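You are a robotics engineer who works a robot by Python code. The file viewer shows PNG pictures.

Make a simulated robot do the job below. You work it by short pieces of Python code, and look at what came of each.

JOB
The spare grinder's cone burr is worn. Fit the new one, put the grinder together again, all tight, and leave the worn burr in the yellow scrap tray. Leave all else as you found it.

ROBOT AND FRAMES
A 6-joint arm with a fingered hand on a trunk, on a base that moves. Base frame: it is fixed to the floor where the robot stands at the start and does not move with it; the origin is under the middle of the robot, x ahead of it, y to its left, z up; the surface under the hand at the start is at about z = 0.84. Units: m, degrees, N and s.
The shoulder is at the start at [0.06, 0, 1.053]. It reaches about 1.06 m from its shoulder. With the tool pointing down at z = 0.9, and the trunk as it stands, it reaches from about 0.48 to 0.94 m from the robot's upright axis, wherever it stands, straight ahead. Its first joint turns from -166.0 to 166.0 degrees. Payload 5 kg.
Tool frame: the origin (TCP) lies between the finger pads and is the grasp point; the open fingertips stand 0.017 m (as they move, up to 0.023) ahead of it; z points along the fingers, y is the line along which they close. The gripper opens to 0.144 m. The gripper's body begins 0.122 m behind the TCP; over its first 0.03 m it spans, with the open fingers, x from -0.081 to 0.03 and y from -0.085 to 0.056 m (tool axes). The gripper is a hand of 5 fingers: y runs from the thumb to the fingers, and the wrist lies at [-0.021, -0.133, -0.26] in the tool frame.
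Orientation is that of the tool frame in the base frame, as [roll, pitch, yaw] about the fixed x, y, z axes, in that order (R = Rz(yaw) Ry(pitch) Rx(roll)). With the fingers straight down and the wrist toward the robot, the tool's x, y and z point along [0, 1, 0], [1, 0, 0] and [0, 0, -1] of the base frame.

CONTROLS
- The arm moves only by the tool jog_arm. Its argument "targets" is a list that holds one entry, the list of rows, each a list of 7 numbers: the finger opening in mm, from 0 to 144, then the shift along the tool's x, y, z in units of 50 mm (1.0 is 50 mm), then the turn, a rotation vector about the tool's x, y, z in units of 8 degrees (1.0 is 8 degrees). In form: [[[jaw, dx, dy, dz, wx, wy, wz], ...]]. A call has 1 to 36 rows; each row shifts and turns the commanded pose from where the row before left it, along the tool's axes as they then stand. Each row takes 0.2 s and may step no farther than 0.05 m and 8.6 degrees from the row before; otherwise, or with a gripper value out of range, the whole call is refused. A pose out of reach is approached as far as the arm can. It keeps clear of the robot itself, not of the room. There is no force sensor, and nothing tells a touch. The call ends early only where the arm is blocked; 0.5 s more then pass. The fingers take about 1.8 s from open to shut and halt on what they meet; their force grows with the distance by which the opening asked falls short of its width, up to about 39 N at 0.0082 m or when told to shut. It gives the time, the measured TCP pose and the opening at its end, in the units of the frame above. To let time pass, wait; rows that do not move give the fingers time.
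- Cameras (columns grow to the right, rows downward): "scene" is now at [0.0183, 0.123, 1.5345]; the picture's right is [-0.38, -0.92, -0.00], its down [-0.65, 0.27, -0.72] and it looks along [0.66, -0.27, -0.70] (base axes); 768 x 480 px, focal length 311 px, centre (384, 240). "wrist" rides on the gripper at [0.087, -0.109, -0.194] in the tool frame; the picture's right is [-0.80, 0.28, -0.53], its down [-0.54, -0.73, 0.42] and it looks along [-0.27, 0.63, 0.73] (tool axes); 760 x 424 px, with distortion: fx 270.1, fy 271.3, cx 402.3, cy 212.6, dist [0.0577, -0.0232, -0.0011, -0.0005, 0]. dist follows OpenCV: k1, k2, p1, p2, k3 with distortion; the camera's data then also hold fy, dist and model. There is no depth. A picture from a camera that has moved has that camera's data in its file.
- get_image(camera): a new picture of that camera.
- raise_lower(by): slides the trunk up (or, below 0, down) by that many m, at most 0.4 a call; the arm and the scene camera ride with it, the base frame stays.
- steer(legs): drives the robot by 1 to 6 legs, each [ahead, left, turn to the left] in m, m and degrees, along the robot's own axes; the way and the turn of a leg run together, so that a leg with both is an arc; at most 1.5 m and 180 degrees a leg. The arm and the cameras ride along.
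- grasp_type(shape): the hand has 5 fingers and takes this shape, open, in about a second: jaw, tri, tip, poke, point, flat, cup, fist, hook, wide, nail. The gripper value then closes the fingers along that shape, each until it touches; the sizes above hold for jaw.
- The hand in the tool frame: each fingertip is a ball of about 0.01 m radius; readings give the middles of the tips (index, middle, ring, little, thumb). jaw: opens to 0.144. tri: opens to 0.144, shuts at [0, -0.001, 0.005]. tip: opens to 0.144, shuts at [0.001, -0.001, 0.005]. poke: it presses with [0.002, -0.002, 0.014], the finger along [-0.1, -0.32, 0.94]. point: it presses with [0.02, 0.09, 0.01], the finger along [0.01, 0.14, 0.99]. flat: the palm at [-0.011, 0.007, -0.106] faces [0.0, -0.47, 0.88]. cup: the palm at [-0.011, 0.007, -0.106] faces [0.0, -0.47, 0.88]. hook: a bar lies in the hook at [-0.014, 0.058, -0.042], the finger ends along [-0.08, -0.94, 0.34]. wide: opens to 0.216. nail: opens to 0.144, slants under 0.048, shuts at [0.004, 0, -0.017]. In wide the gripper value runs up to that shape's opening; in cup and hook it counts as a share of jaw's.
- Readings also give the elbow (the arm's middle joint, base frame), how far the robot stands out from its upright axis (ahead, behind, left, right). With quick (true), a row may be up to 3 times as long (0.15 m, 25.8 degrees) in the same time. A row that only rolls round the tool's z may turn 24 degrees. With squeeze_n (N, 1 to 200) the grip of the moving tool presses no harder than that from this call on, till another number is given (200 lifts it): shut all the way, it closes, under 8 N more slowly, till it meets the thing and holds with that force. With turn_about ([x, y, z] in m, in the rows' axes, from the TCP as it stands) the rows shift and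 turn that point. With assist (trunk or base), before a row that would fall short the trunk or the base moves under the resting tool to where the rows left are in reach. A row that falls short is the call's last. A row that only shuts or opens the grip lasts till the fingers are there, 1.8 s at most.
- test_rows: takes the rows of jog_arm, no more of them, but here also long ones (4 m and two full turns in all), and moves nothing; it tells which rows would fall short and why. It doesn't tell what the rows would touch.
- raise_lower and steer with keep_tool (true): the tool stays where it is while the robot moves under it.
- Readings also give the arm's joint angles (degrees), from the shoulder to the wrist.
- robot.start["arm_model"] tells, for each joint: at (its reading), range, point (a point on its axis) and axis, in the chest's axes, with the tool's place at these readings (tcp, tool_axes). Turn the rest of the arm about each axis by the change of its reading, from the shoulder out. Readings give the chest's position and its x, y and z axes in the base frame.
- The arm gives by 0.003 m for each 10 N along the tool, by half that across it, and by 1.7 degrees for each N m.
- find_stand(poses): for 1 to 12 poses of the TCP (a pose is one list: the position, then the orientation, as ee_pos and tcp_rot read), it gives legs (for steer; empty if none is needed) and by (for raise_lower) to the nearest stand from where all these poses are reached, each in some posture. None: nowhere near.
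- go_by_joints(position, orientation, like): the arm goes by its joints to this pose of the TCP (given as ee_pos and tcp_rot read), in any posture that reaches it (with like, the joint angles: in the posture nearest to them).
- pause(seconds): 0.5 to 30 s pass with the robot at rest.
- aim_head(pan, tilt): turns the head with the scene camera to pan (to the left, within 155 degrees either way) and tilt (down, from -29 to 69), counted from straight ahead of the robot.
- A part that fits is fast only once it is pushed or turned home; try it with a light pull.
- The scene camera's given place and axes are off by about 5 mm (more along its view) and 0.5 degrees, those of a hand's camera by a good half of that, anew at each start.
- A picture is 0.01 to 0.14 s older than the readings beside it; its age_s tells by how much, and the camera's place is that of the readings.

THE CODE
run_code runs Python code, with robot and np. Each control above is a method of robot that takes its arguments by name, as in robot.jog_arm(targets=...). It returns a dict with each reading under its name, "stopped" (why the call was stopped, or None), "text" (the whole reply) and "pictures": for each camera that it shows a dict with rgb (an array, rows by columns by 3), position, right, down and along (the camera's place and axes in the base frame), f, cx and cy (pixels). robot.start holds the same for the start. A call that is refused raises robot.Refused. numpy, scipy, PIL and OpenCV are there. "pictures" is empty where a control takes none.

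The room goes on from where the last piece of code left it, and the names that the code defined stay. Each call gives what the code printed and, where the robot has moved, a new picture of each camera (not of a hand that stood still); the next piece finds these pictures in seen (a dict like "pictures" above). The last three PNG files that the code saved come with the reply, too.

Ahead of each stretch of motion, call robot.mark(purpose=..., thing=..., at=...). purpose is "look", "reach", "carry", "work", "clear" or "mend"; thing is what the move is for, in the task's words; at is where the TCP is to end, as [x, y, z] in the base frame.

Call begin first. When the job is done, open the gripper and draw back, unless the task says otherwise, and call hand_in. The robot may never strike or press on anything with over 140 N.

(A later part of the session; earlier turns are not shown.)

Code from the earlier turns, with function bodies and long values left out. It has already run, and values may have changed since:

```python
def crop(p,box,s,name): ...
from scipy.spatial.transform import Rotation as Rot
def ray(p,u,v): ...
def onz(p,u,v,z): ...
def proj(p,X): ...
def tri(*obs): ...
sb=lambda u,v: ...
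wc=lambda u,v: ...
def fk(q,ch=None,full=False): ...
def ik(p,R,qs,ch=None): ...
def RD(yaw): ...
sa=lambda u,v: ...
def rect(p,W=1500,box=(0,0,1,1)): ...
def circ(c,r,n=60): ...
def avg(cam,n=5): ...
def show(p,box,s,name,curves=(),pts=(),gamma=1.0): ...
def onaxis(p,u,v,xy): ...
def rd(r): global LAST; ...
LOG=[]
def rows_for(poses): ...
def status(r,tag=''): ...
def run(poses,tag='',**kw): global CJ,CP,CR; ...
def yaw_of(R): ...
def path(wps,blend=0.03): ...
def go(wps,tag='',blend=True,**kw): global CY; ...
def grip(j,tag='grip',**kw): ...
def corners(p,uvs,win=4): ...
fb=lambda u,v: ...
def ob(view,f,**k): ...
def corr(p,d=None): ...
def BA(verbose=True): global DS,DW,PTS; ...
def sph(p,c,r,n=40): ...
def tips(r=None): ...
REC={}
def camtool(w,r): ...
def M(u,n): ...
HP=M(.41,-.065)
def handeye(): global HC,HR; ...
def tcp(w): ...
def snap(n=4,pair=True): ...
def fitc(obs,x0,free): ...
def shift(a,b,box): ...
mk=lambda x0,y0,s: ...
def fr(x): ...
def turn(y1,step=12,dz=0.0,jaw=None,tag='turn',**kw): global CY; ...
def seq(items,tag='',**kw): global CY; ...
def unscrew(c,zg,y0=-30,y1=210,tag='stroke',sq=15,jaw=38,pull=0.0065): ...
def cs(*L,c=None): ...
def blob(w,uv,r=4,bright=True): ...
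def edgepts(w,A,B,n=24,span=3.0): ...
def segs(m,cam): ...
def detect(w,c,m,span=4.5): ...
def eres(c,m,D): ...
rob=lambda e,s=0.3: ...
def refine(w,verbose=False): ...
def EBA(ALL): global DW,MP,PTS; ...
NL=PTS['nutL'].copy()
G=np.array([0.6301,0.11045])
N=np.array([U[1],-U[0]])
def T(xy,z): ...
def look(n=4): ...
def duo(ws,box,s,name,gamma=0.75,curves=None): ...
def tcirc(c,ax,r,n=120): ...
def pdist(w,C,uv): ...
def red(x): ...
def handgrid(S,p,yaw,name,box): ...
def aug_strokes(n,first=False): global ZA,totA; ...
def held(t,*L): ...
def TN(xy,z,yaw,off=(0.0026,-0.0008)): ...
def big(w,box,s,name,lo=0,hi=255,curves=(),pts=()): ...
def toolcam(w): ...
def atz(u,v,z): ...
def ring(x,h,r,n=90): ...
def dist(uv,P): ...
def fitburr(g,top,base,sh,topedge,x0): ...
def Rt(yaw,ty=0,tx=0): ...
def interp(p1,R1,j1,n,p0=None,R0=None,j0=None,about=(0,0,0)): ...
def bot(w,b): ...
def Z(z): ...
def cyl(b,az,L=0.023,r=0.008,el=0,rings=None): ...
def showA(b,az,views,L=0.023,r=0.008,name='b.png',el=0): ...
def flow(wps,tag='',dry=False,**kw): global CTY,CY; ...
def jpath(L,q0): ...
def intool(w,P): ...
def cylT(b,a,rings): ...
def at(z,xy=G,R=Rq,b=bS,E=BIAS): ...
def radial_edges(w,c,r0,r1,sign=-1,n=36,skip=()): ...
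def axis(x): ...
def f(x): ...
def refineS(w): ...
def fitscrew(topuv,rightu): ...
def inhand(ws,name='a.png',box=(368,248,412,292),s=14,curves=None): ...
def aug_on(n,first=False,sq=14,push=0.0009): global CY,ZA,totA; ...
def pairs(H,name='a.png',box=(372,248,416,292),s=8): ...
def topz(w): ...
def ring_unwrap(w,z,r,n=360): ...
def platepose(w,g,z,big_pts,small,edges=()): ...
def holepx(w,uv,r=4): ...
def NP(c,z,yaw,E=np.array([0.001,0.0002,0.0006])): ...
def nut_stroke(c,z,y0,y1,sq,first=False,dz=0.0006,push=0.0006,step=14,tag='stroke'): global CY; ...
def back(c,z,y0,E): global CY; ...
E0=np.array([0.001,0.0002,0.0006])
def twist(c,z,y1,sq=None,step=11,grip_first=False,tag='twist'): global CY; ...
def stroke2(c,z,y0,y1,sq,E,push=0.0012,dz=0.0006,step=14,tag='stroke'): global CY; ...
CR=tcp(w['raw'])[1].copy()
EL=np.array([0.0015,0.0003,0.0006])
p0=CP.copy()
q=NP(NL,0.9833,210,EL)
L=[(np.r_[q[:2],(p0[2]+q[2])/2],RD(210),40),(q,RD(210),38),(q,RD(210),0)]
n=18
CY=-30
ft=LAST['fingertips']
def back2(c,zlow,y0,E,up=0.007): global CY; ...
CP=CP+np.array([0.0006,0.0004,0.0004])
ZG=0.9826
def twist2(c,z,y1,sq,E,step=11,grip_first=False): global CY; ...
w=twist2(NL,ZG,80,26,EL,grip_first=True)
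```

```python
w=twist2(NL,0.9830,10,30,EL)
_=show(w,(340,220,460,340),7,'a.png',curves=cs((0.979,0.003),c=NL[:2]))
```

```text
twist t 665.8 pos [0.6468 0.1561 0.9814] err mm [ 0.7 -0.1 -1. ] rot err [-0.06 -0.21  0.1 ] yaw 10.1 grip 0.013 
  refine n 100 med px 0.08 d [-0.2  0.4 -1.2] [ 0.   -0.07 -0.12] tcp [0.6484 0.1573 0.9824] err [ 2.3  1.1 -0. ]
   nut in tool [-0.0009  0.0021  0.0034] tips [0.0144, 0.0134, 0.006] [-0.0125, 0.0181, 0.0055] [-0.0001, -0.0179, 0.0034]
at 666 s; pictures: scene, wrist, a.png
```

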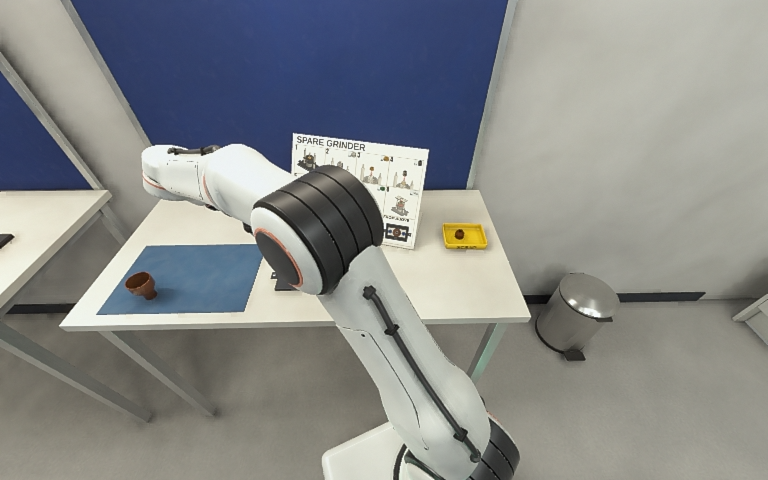

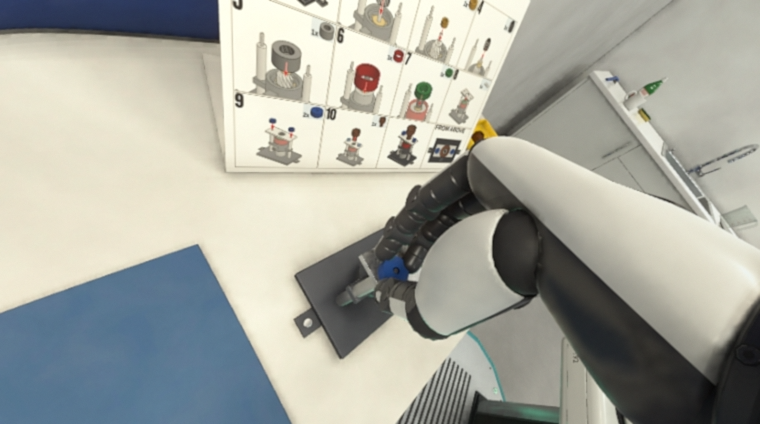

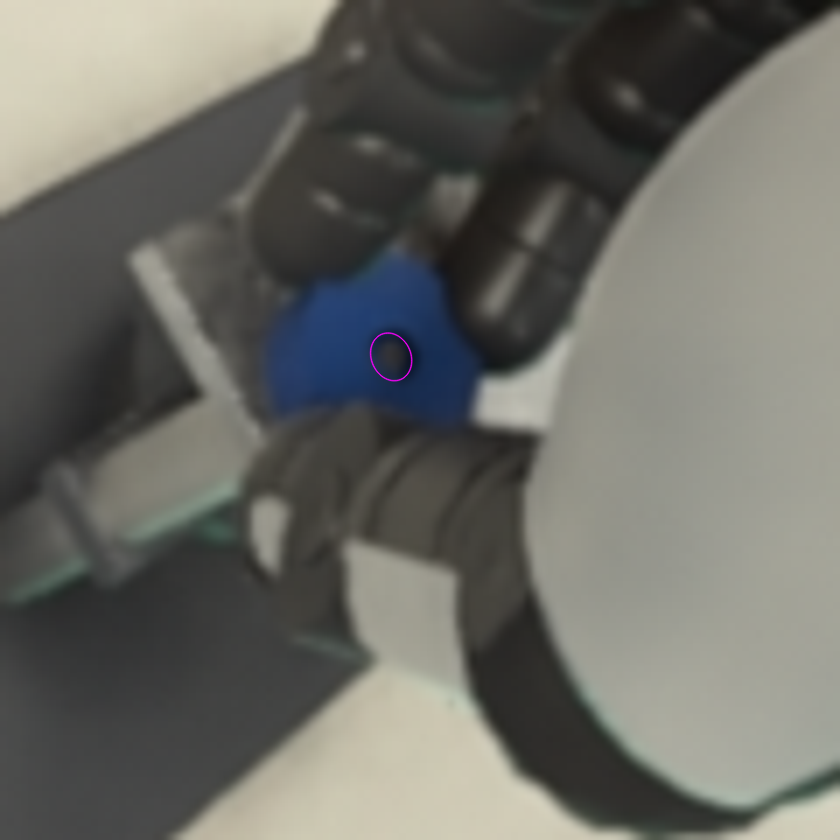

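```python
w=twist2(NL,0.9830,-30,33,EL)
_=show(w,(340,220,460,340),7,'a.png',curves=cs((0.979,0.003),c=NL[:2]))
```

```text
twist t 666.9 pos [0.6498 0.1549 0.9818] err mm [ 2.7 -1.2 -0.6] rot err [-0.25 -0.43  0.4 ] yaw -29.6 grip 0.0129 
  refine n 96 med px 0.08 d [-0.3 -0.8 -0.3] [ 0.12 -0.03  0.04] tcp [0.651  0.156  0.9817] err [ 3.9 -0.  -0.7]
   nut in tool [-0.0023  0.0024  0.0026] tips [0.0128, 0.0123, 0.0048] [-0.0144, 0.0192, 0.0046] [-0.0038, -0.0176, 0.0032]
at 667 s; pictures: scene, wrist, a.png
```

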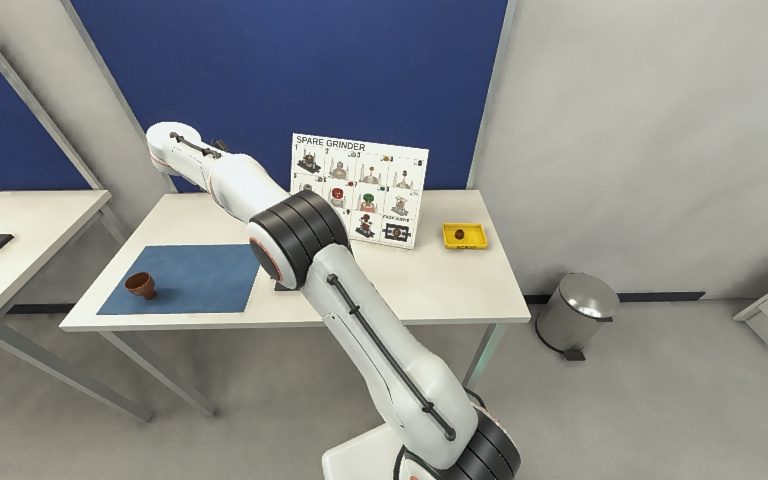

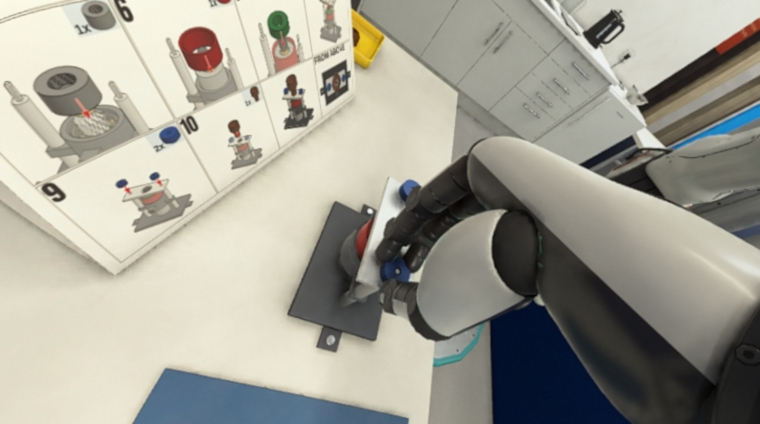

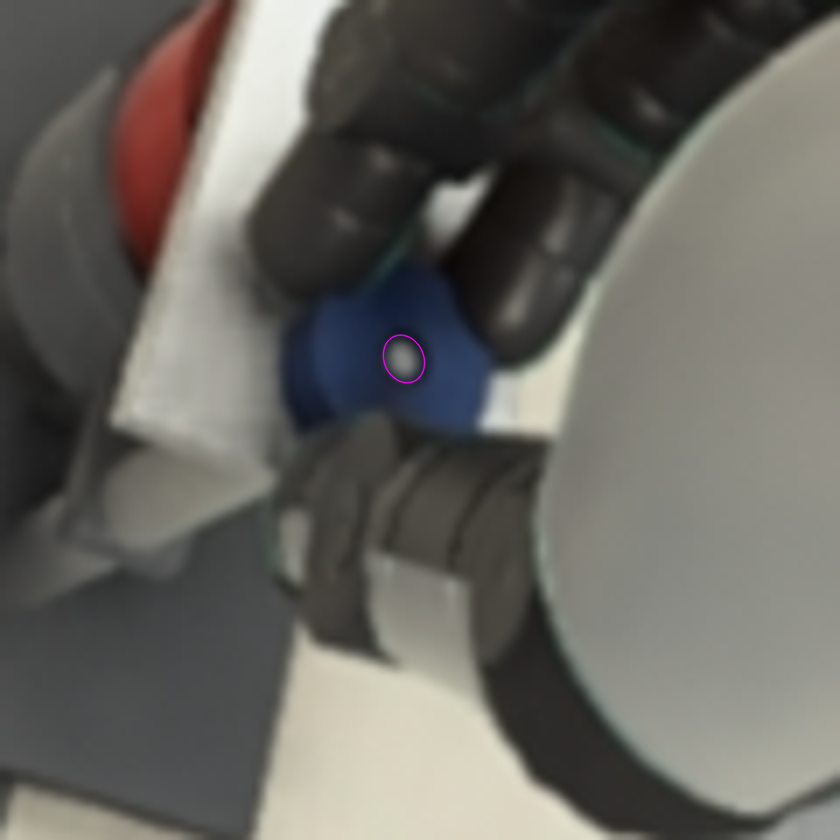

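```python
print(LAST['joint angles'],LAST["joints allow a turn about the tool's z of"])
L=[(NP(NL,0.9830,y,EL),RD(y),0) for y in (-38,-46,-54,-62,-70)]
print(robot.test_rows(targets=[rows_for(L)])['text'])
```

```text
[-24.3, 46.2, 0.0, 52.9, -78.8, 142.8, 85.6] [10.0, -120.0]
would fall short: row 3, 4, 5 (row 3: joint 5 at its end (1 is at the shoulder); short by 0.001 m and 7.0 degrees; the last pose is in reach with the trunk moved by 0.1 m; with assist the robot looks for a place from which the rows are in reach)
fingertips at the last pose, as now bent (base frame): [[0.641, 0.138, 0.977], [0.626, 0.162, 0.977], [0.642, 0.191, 1.075], [0.637, 0.207, 1.082], [0.664, 0.165, 0.979]]
at 667 s; pictures: scene, wrist
```

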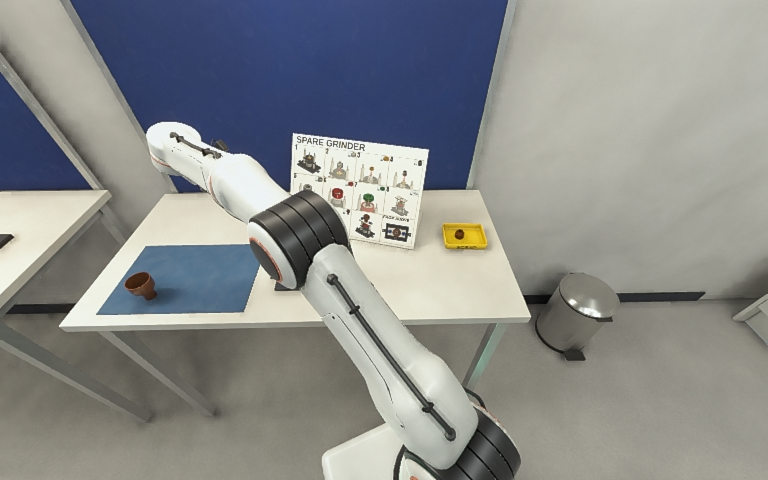

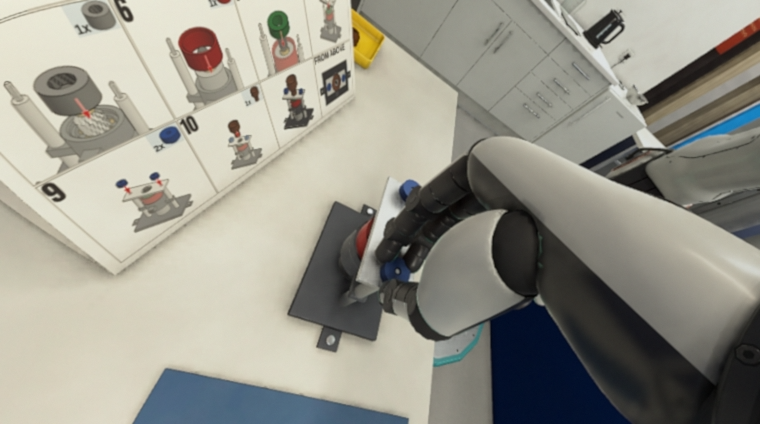

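```python
back2(NL,0.9830,60,EL)
w=look(5);print('nut in tool',intool(w,np.r_[NL[:2],0.9788]).round(4),LAST['fingertips'])
_=show(w,(340,220,460,340),7,'a.png',curves=cs((0.9788,0.0135),(0.9788,0.003),c=NL[:2]))
```

```text
back t 670.2 pos [0.6459 0.1556 0.9852] err mm [ 0.8  0.1 -1.2] rot err [ 0.04 -0.14 -0.  ] yaw 60.0 grip 0.0383 
  refine n 163 med px 0.09 d [-0.2 -0.4  0.3] [ 0.06  0.01 -0.12] tcp [0.6454 0.1566 0.9858] err [ 0.4  1.1 -0.6]
nut in tool [-0.0001  0.0029  0.007 ] [[0.0112, 0.0285, 0.006], [-0.0127, 0.0295, 0.0046], [-0.0348, -0.0113, -0.0787], [-0.0501, -0.0117, -0.0879], [0.0, -0.0298, 0.0038]]
at 670 s; pictures: scene, wrist, a.png
```

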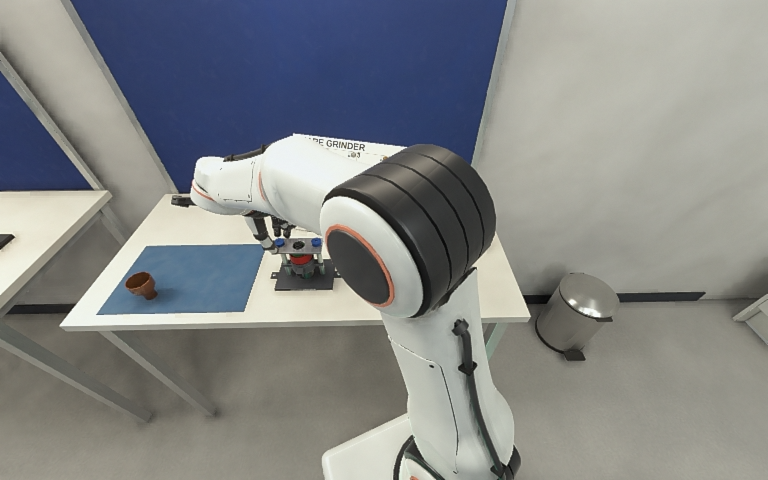

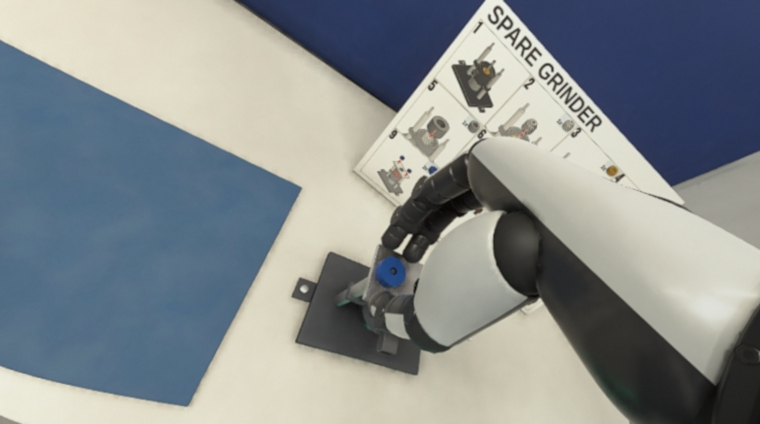

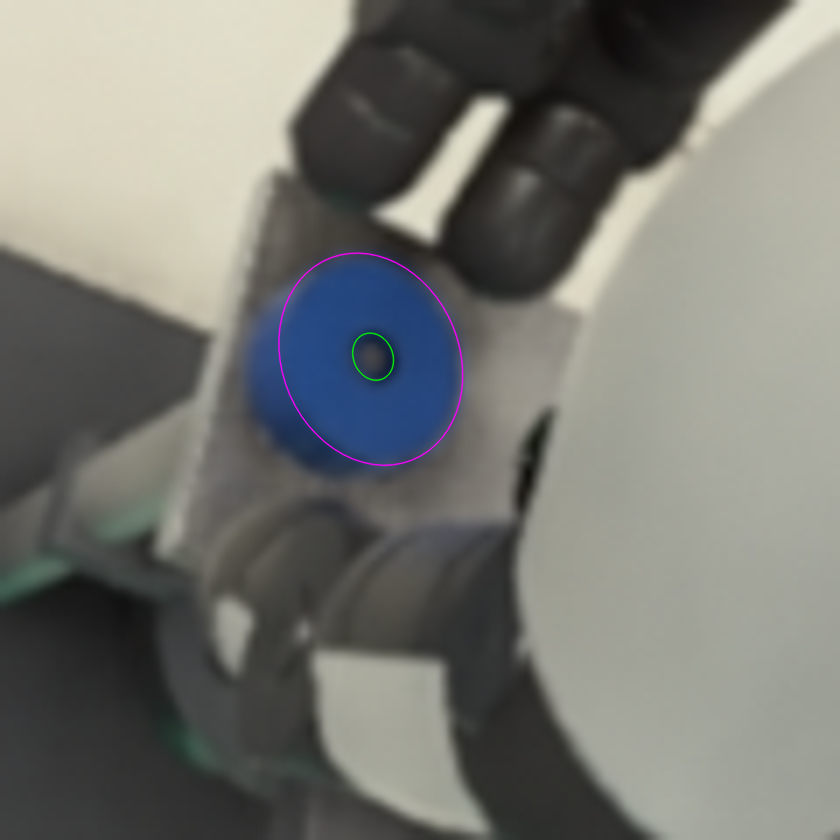

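```python
CP=CP+np.array([-0.0005,0.0005,-0.0006])
w=twist2(NL,0.9824,5,33,EL,grip_first=True)
_=show(w,(340,220,460,340),7,'a.png',curves=cs((0.9788,0.003),c=NL[:2]))
```

```text
twist t 673.0 pos [0.6479 0.1548 0.9815] err mm [ 1.7 -1.5 -0.3] rot err [-0.07 -0.31  0.5 ] yaw 5.5 grip 0.012 
  refine n 91 med px 0.07 d [ 0.7  0.4 -1. ] [-0.03  0.03 -0.07] tcp [0.6484 0.1565 0.9823] err [2.2 0.2 0.5]
   nut in tool [-0.0007  0.0014  0.0033] tips [0.0132, 0.0134, 0.0056] [-0.0144, 0.0154, 0.0054] [-0.0079, -0.0174, 0.0018]
at 673 s; pictures: scene, wrist, a.png
```

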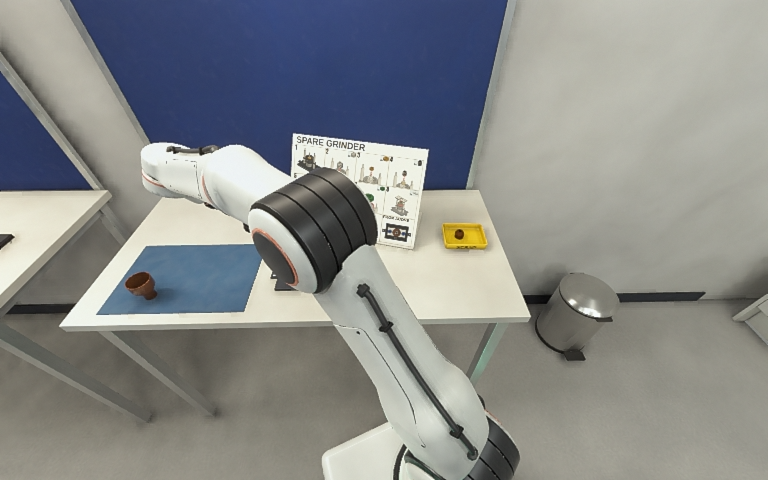

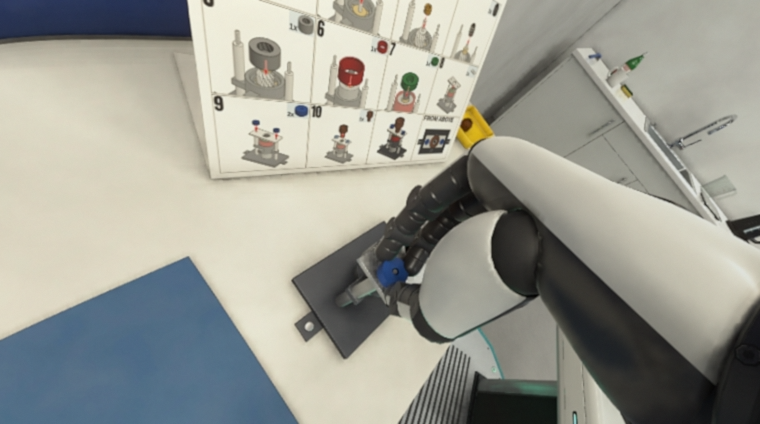

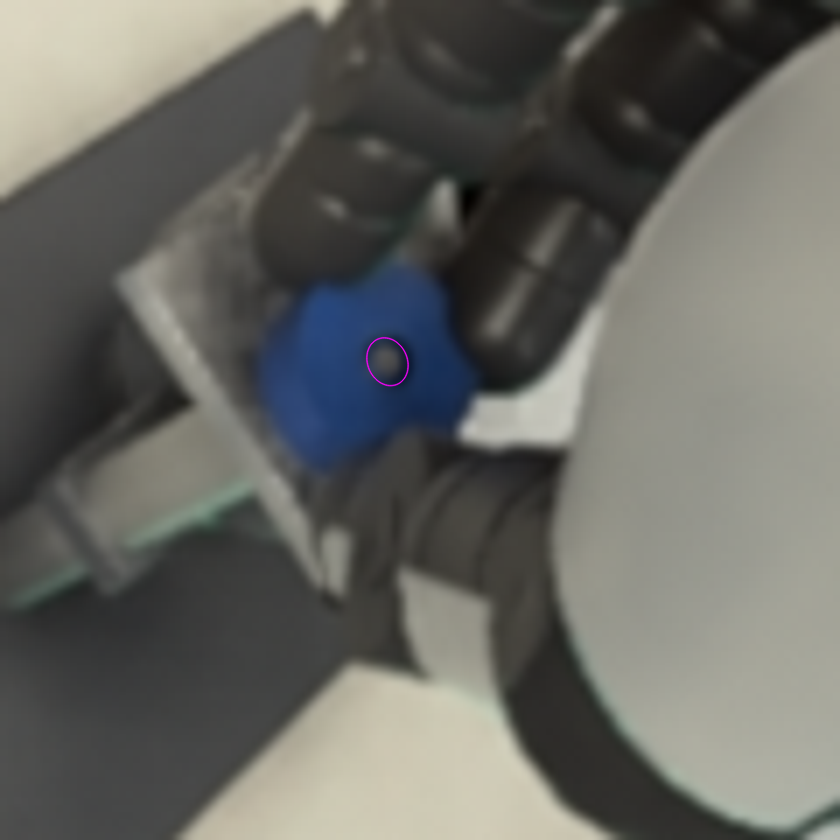

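```python
for tag,cp,cr,r in LOG[:40]:
    if r.get('shape')=='tri' and r['grip_width']<0.025:
        R_=Rot.from_euler('xyz',r['tcp_rot'],degrees=True).as_matrix()
        print(tag,r['time_s'],r['ee_pos'],r['tcp_rot'][2],np.degrees(Rot.from_matrix(R_@cr.T).as_rotvec()).round(2),r['grip_width'],r['fingertips'][0],r['fingertips'][1],r['fingertips'][4])
p0=CP.copy()
run([(p0+np.array([0,0,0.0016]),CR,0),(p0+np.array([0,0,0.0032]),CR,0)],'pull')
w=look(5);print('nut in tool',intool(w,np.r_[NL[:2],0.9788]).round(4),LAST['fingertips'])
_=show(w,(340,220,460,340),7,'a.png',curves=cs((0.9788,0.003),c=NL[:2]))
```

```text
grip 23.3 [0.6485, 0.1517, 0.982] -20.0 [-0.35 -0.09 -0.  ] 0.0193 [0.0129, 0.0121, 0.0063] [-0.012, 0.0175, 0.0047] [0.0003, -0.0263, 0.0043]
turn 25.3 [0.65, 0.1574, 0.9808] 75.9 [-0.34 -0.12 -0.1 ] 0.0145 [0.0134, 0.0106, 0.0055] [-0.013, 0.0162, 0.005] [0.0015, -0.022, 0.003]
turn 28.3 [0.6458, 0.1544, 0.9819] -160.3 [ 0.27  0.42 -0.3 ] 0.0148 [0.014, 0.0125, 0.0064] [-0.013, 0.0162, 0.005] [0.004, -0.0203, 0.0025]
pull 28.8 [0.6461, 0.1542, 0.9823] -160.3 [ 0.11  0.57 -0.3 ] 0.0147 [0.013, 0.0132, 0.0057] [-0.013, 0.0162, 0.005] [0.0035, -0.0201, 0.0023]
stroke2 39.4 [0.6468, 0.1525, 0.9838] -150.2 [ 0.07  0.27 -0.2 ] 0.0155 [0.0126, 0.0142, 0.0043] [-0.0129, 0.0196, 0.0064] [0.0003, -0.0202, 0.0044]
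pull 40.1 [0.6458, 0.1514, 0.985] -149.9 [-0.2   0.35  0.1 ] 0.0153 [0.0126, 0.0142, 0.0043] [-0.0129, 0.0196, 0.0064] [0.0003, -0.0202, 0.0044]
stroke 51.0 [0.6475, 0.1542, 0.9849] -150.3 [-0.19  0.12 -0.3 ] 0.0177 [0.0137, 0.0171, 0.0046] [-0.0127, 0.0179, 0.0043] [0.0016, -0.0192, 0.0045]
stroke 62.0 [0.6473, 0.1532, 0.9851] -150.3 [ 0.16  0.32 -0.3 ] 0.0164 [0.0133, 0.0164, 0.0062] [-0.0119, 0.0168, 0.0061] [0.0009, -0.0205, 0.0028]
stroke 72.8 [0.6475, 0.1509, 0.9873] -150.5 [-0.1   0.17 -0.5 ] 0.0165 [0.0129, 0.0158, 0.0059] [-0.0125, 0.0189, 0.0052] [-0.0008, -0.0188, 0.0045]
lift 73.9 [0.6491, 0.1527, 1.009] -150.5 [-0.  -0.  -0.5] 0.0168 [0.0129, 0.0158, 0.0056] [-0.0114, 0.0195, 0.0063] [-0.0007, -0.0201, 0.0047]
nutL down 78.2 [0.6947, 0.4399, 0.8601] 94.9 [ 0.2   0.02 -0.1 ] 0.0185 [0.0115, 0.0151, 0.0053] [-0.0117, 0.0177, 0.0039] [0.0002, -0.0199, 0.0043]
stroke1 91.3 [0.6117, 0.0638, 0.9832] -150.0 [ 0.14 -0.04  0.  ] 0.0154 [0.0124, 0.0148, 0.0052] [-0.0119, 0.0168, 0.0042] [0.0004, -0.0185, 0.0045]
stroke 102.4 [0.6119, 0.0635, 0.9851] -149.0 [-0.03 -0.14 -0.  ] 0.0153 [0.0115, 0.0153, 0.0051] [-0.0133, 0.0177, 0.0061] [-0.0011, -0.019, 0.0045]
stroke 113.8 [0.6118, 0.0632, 0.9851] -149.5 [ 0.1  -0.17 -0.5 ] 0.0163 [0.0115, 0.0175, 0.0045] [-0.0134, 0.0179, 0.0053] [0.0006, -0.0191, 0.004]
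stroke 125.0 [0.612, 0.0631, 0.987] -148.8 [-0.03 -0.14  0.2 ] 0.0177 [0.0126, 0.0182, 0.0051] [-0.0131, 0.0175, 0.0064] [0.0002, -0.019, 0.0044]
stroke 133.2 [0.6133, 0.0644, 0.9911] -150.1 [ 0.14 -0.04 -0.1 ] 0.0148 [0.0129, 0.0164, 0.0056] [-0.0121, 0.016, 0.0062] [0.0007, -0.0211, 0.0044]
nutR down 138.0 [0.667, 0.3736, 0.8598] 95.1 [-0.33  0.27  0.1 ] 0.0153 [0.0126, 0.0166, 0.0045] [-0.0119, 0.0141, 0.0063] [0.0003, -0.0214, 0.004]
pull t 673.7 pos [0.6484 0.156  0.9828] err mm [ 2.2 -0.3 -2.2] rot err [0.09 0.11 0.7 ] yaw 5.7 grip 0.0116 
  refine n 100 med px 0.07 d [ 0.8  0.3 -0.9] [-0.03  0.01 -0.08] tcp [0.6478 0.1568 0.983 ] err [ 1.6  0.5 -2. ]
nut in tool [-0.0001  0.0017  0.0042] [[0.0141, 0.0149, 0.005], [-0.0144, 0.0154, 0.0054], [-0.0362, -0.0068, -0.0926], [-0.0528, -0.0067, -0.0993], [-0.007, -0.0168, 0.0032]]
at 674 s; pictures: scene, wrist, a.png
```

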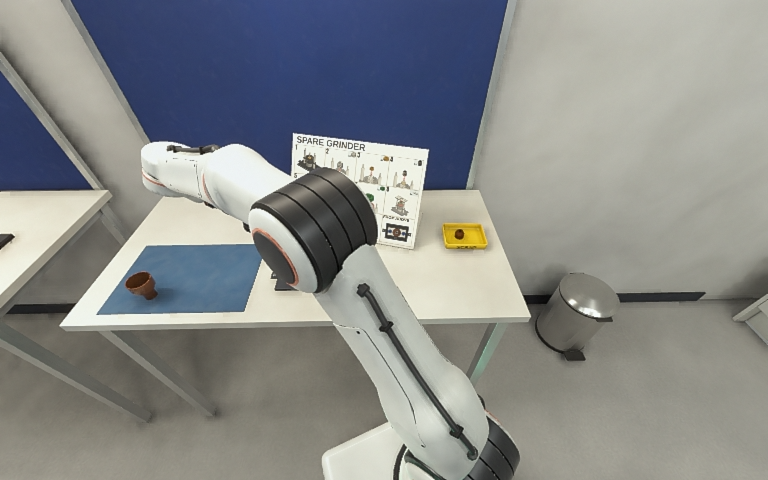

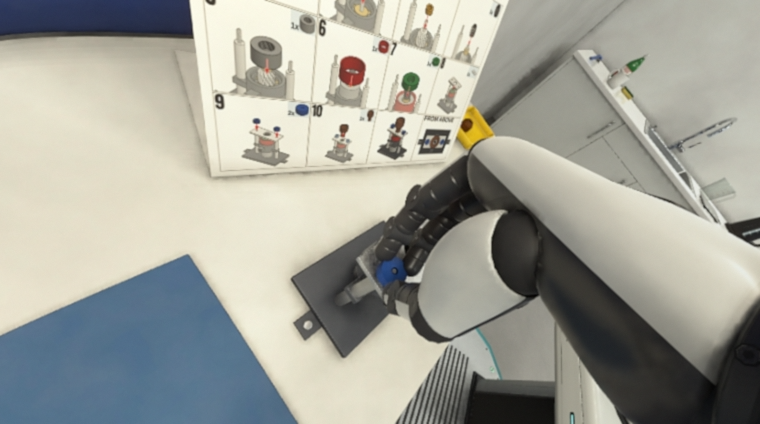

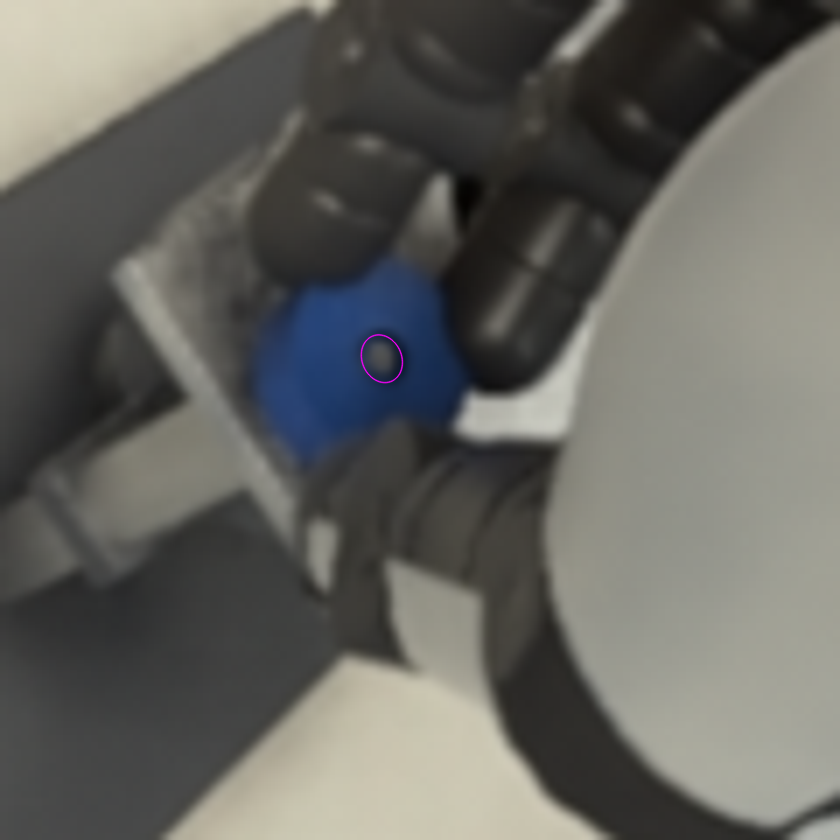

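```python
rh=REC['hopper']
s=refineS(avg('scene',10))
Wr=refine(rh['Wrel'],True) if 'cp' in rh['Wrel'] else None
W0=dict(rh['W']);W0['cp']=rh['cp'];W0=refine(W0,True)
cv=cs((0.842,0.014),(0.908,0.029),c=HP)
m1=show(s,(115,260,175,310),15,'a.png',curves=cv)
m2=show(Wr,(300,180,480,360),5,'b.png',curves=cv)
m3=show(W0,(300,180,480,360),5,'c.png',curves=cs((0.908+0.1165,0.029)))
```

```text
scene refine 158 0.11 [ 0.5 -0.4  1.2] [-0.05 -0.06 -0.02]
  refine n 52 med px 0.05 d [0.4 0.2 0.8] [ 0.01 -0.01  0.04] tcp [0.7226 0.5136 0.9022] err [ 0.4 -0.1 -0.3]
  refine n 158 med px 0.08 d [-0.   0.6 -0.2] [ 0.07 -0.09 -0.04] tcp [0.6303 0.1091 1.0201] err [ 1.4 -0.2  2.1]
at 674 s; pictures: a.png, b.png, c.png
```

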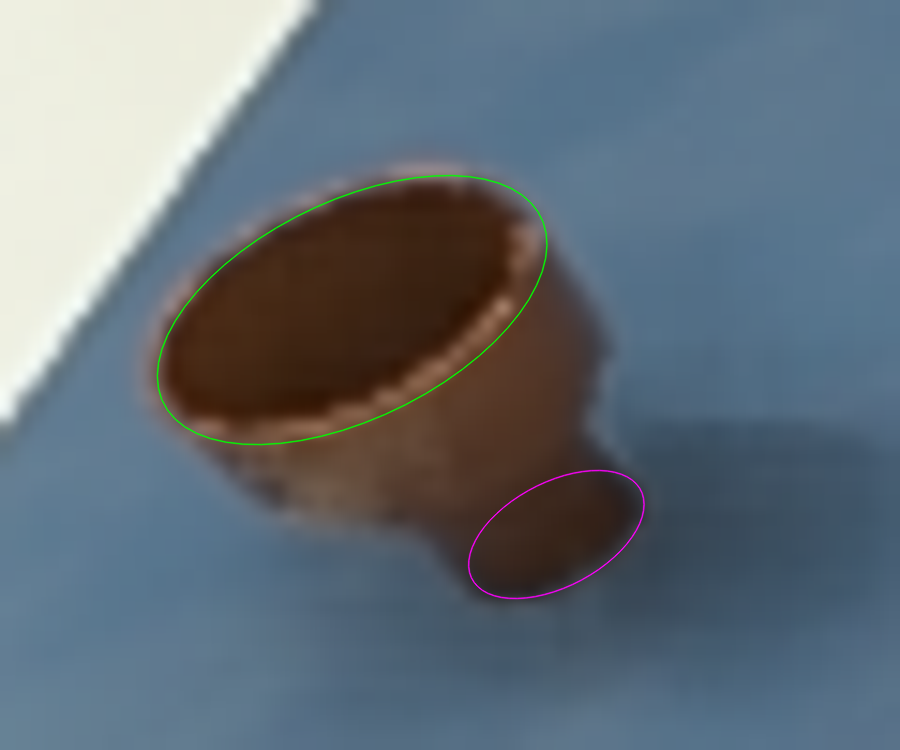

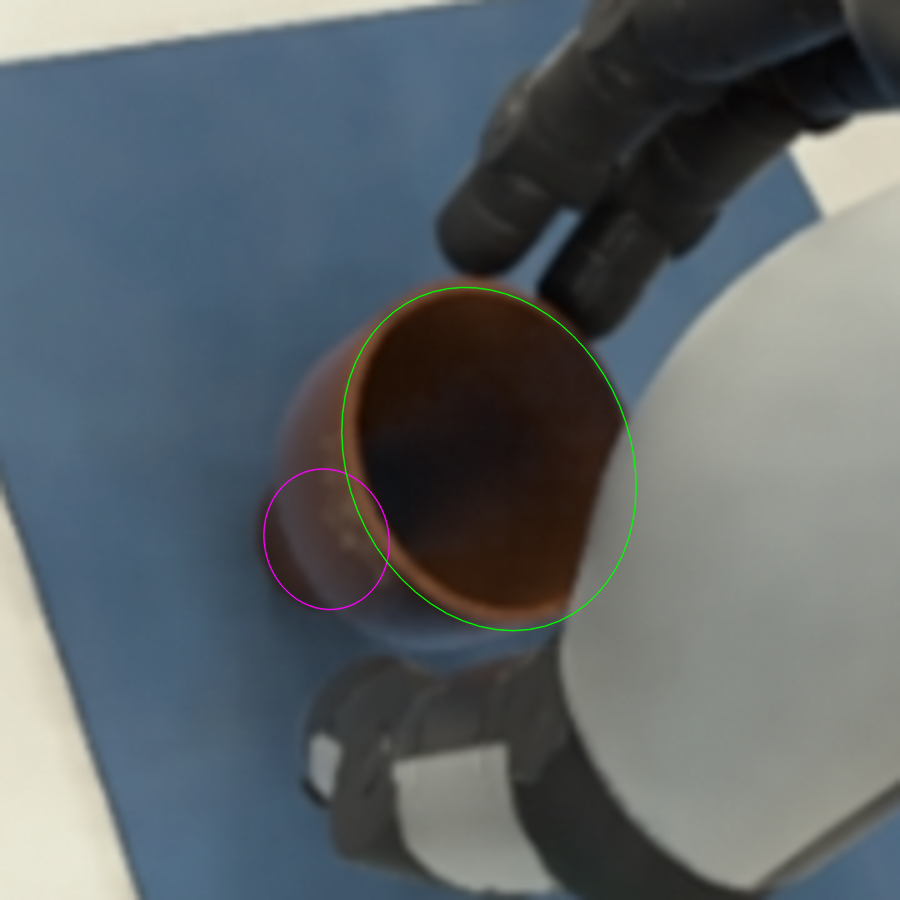

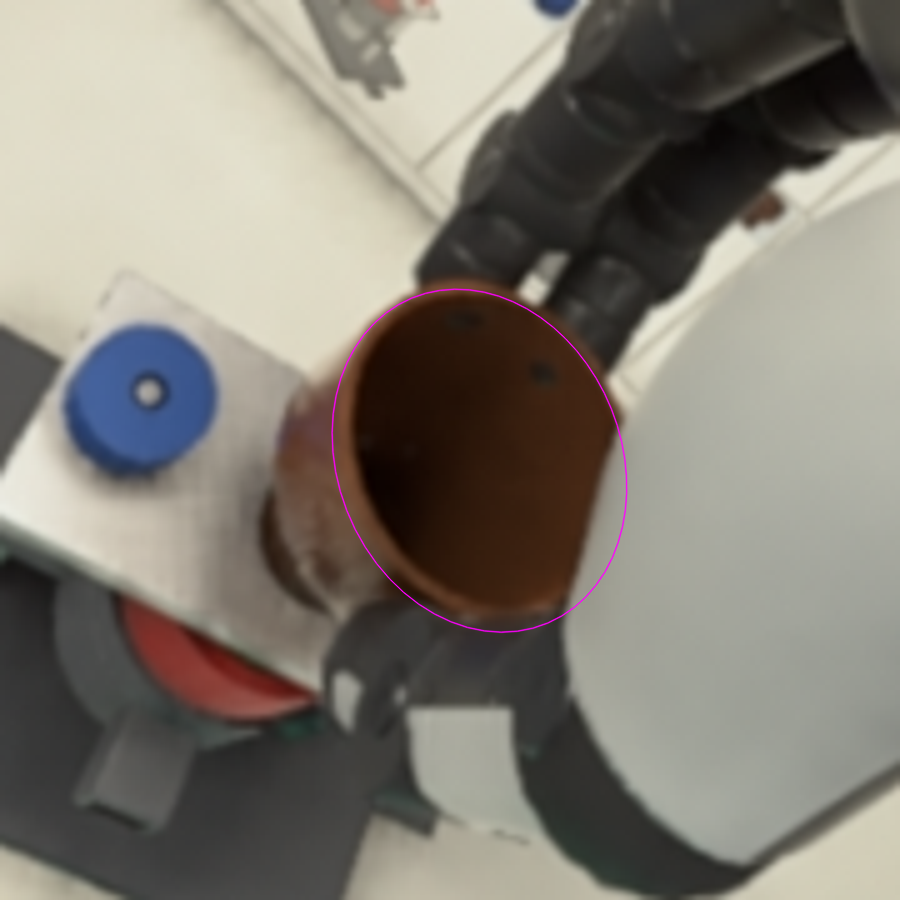

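```python
robot.mark(purpose='clear',thing='left blue thumb nut',at=[0.648,0.156,1.01])
p0=CP.copy()
run([(p0,CR,38),(p0+np.array([0,0,0.008]),CR,38),(p0+np.array([0,0,0.022]),CR,40)],'let go')
robot.mark(purpose='reach',thing='hopper',at=[0.7222,0.5138,0.9015])
HT=np.array([0.7222,0.5141])
go([(np.array([0.655,0.195,1.022]),22,48,0.025),(np.r_[HT+np.array([-0.008,-0.04]),0.975]-E0,102,78,0.04),(np.r_[HT,0.936]-E0,110,80,0.03)],'over hopper')
w=look(6)
m=show(w,(280,180,460,360),5,'a.png',curves=cs((0.842,0.014),(0.909,0.0295),c=HP))
```

```text
let go t 675.8 pos [0.6484 0.1553 1.0076] err mm [ 2.2 -1.   0.6] rot err [0.3  0.03 0.2 ] yaw 5.2 grip 0.0414 
over hopper t 679.7 pos [0.7221 0.5125 0.9348] err mm [ 0.9 -1.4 -0.6] rot err [-0.26  0.12 -0.1 ] yaw 109.9 grip 0.0785 
  refine n 52 med px 0.05 d [-0.   0.1  0.3] [-0.01 -0.03  0.01] tcp [0.722  0.5136 0.9356] err [ 0.8 -0.3  0.2]
at 680 s; pictures: scene, wrist, a.png
```

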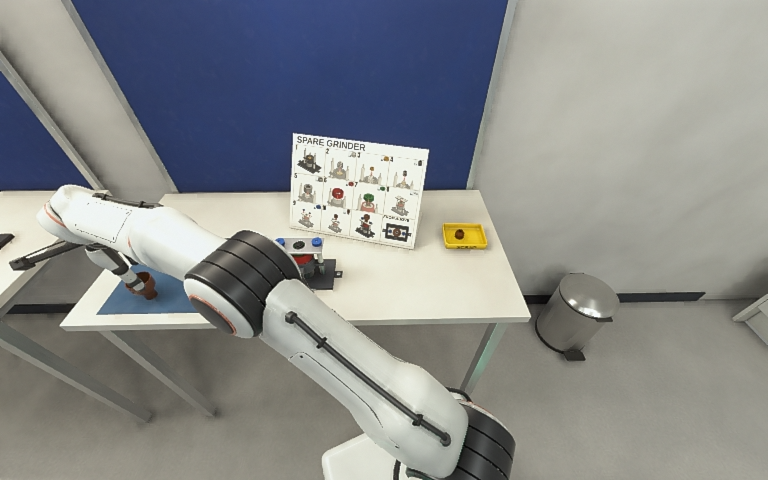

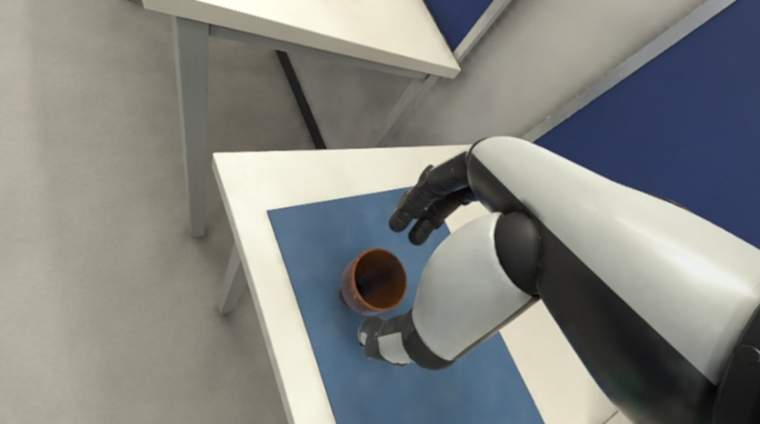

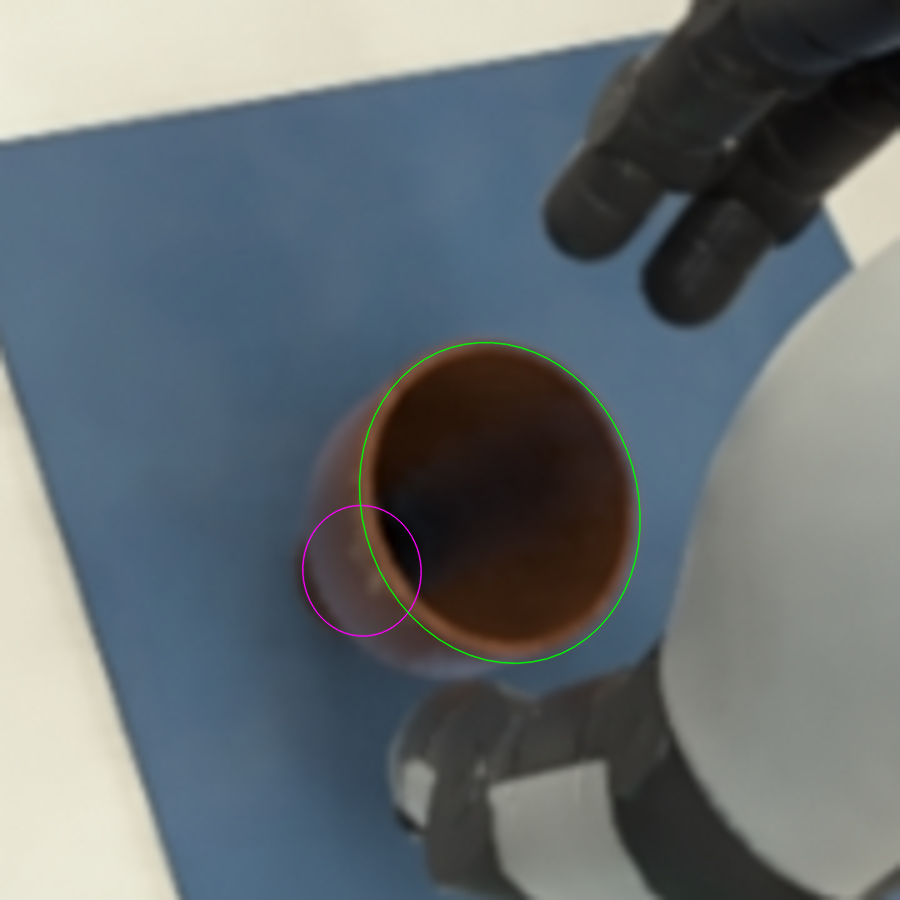

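```python
q=np.array([0.7227,0.5143,0.9005])-np.array([0.0008,-0.0003,0.0003])
go([(q,110,74,0.014)],'at hopper')
grip(0,'grip',squeeze_n=11)
Wg=look(6);print(LAST['fingertips'])
t=Wg['tcp']
m=show(Wg,(300,180,480,360),5,'a.png',curves=cs((0.842,0.014),(0.909,0.0295),c=np.array([0.7228,0.5145])))
```

```text
at hopper t 681.0 pos [0.7235 0.5154 0.9005] err mm [1.6 0.8 0.3] rot err [-0.16  0.15 -0.1 ] yaw 109.9 grip 0.074 
grip t 682.5 pos [0.7235 0.5154 0.9006] err mm [1.6 0.8 0.4] rot err [-0.16  0.15 -0.1 ] yaw 109.9 grip 0.0516 
  refine n 52 med px 0.05 d [-0.1  0.3  0.6] [ 0.02 -0.06 -0.01] tcp [0.723 0.515 0.9  ] err [ 1.1  0.4 -0.2]
[[0.0111, 0.034, 0.0049], [-0.0124, 0.0344, 0.0052], [-0.036, -0.0103, -0.0802], [-0.0502, -0.0109, -0.0907], [0.0002, -0.0386, 0.0043]]
at 682 s; pictures: scene, wrist, a.png
```

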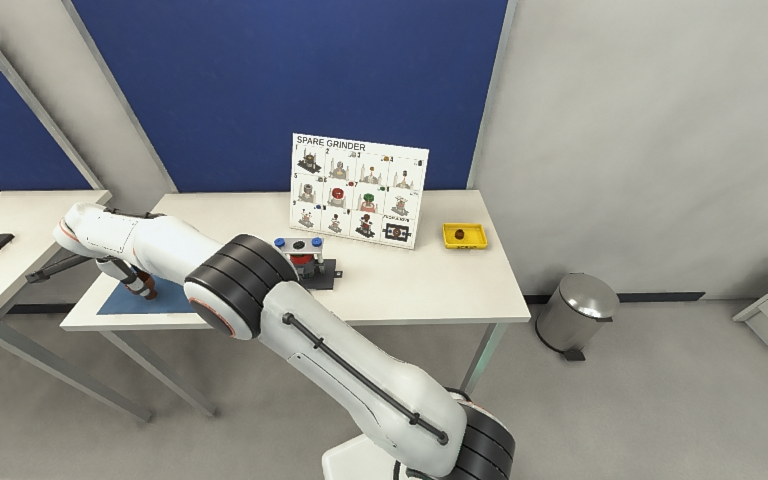

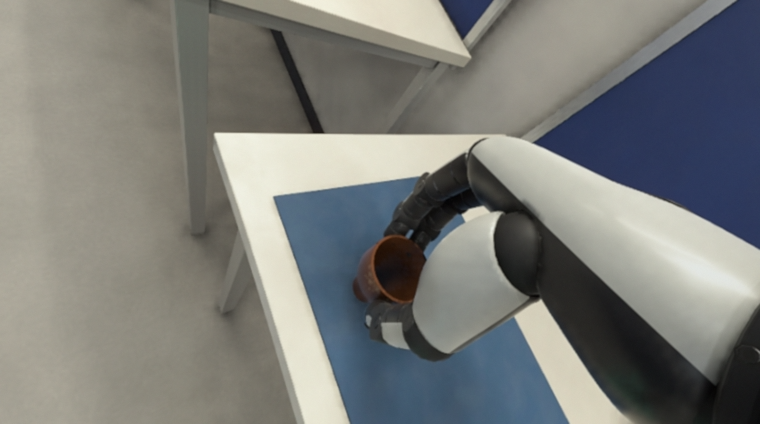

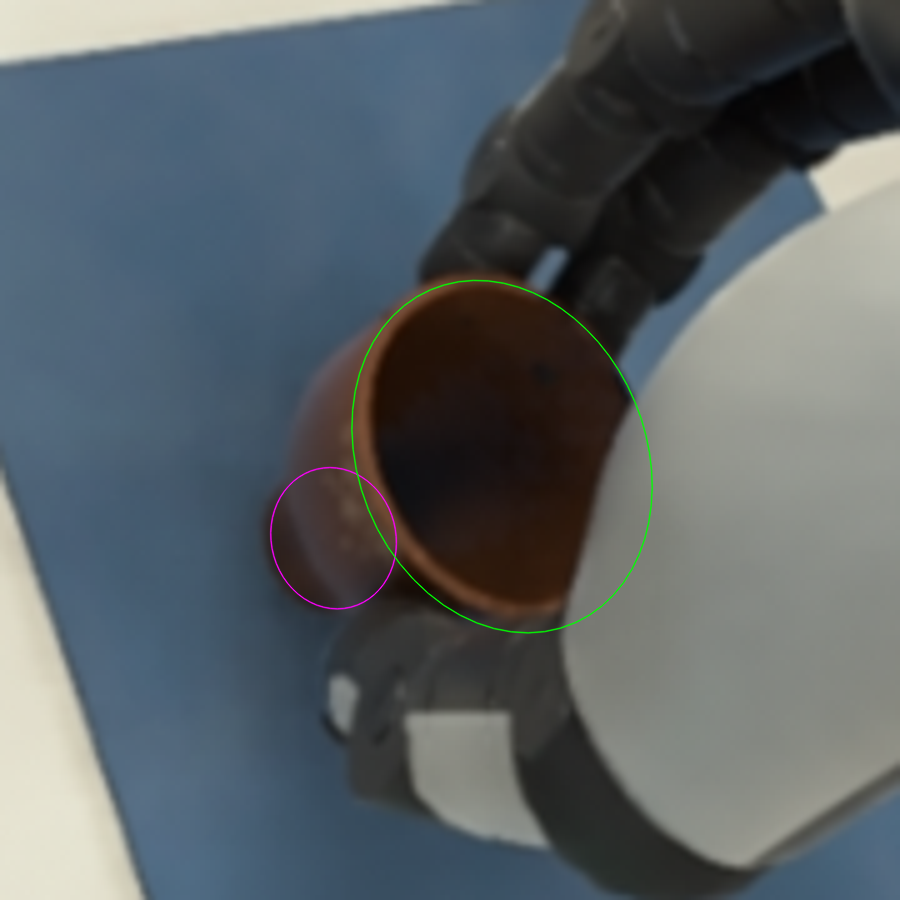

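```python
robot.mark(purpose='carry',thing='hopper',at=[0.6301,0.1104,1.015])
p0=CP.copy();GE=np.r_[G[:2]-0.0004*N[:2]]
go([(p0+np.array([0,0,0.025]),110,0,0.014),(np.array([0.690,0.37,1.02]),96,0,0.04),(np.array([0.645,0.18,1.062]),74,0,0.04),(np.r_[GE,1.058]-E0,68,0,0.028),(np.r_[GE,1.038]-E0,68,0,0.012)],'over G')
Wh=look(8);print(LAST['fingertips'])
t=Wh['tcp']
m=show(Wh,(300,180,480,360),5,'a.png',curves=held(t,(-0.058,0.014),(0.009,0.0295))+cs((0.9632,0.0155)))
s=refineS(avg('scene',10));_=show(s,(270,190,340,270),12,'b.png',curves=held(t,(-0.058,0.014),(0.009,0.0295))+cs((0.9632,0.0155)))
```

```text
over G t 686.4 pos [0.6288 0.108  1.0389] err mm [ 0.1 -2.4  1.5] rot err [-0.13 -0.06  0.2 ] yaw 68.2 grip 0.0487 
  refine n 154 med px 0.06 d [-0.5 -0.5  0.3] [-0.02 -0.02 -0.02] tcp [0.6295 0.1098 1.0389] err [ 0.8 -0.6  1.5]
[[0.0129, 0.0342, 0.0055], [-0.0123, 0.033, 0.0057], [-0.0358, -0.0073, -0.0926], [-0.0521, -0.0076, -0.1002], [0.0002, -0.0386, 0.0043]]
  scene refine 211 0.13 [ 0.   0.1 -0.4] [-0.04  0.01  0.03]
at 686 s; pictures: scene, wrist, a.png, b.png
```

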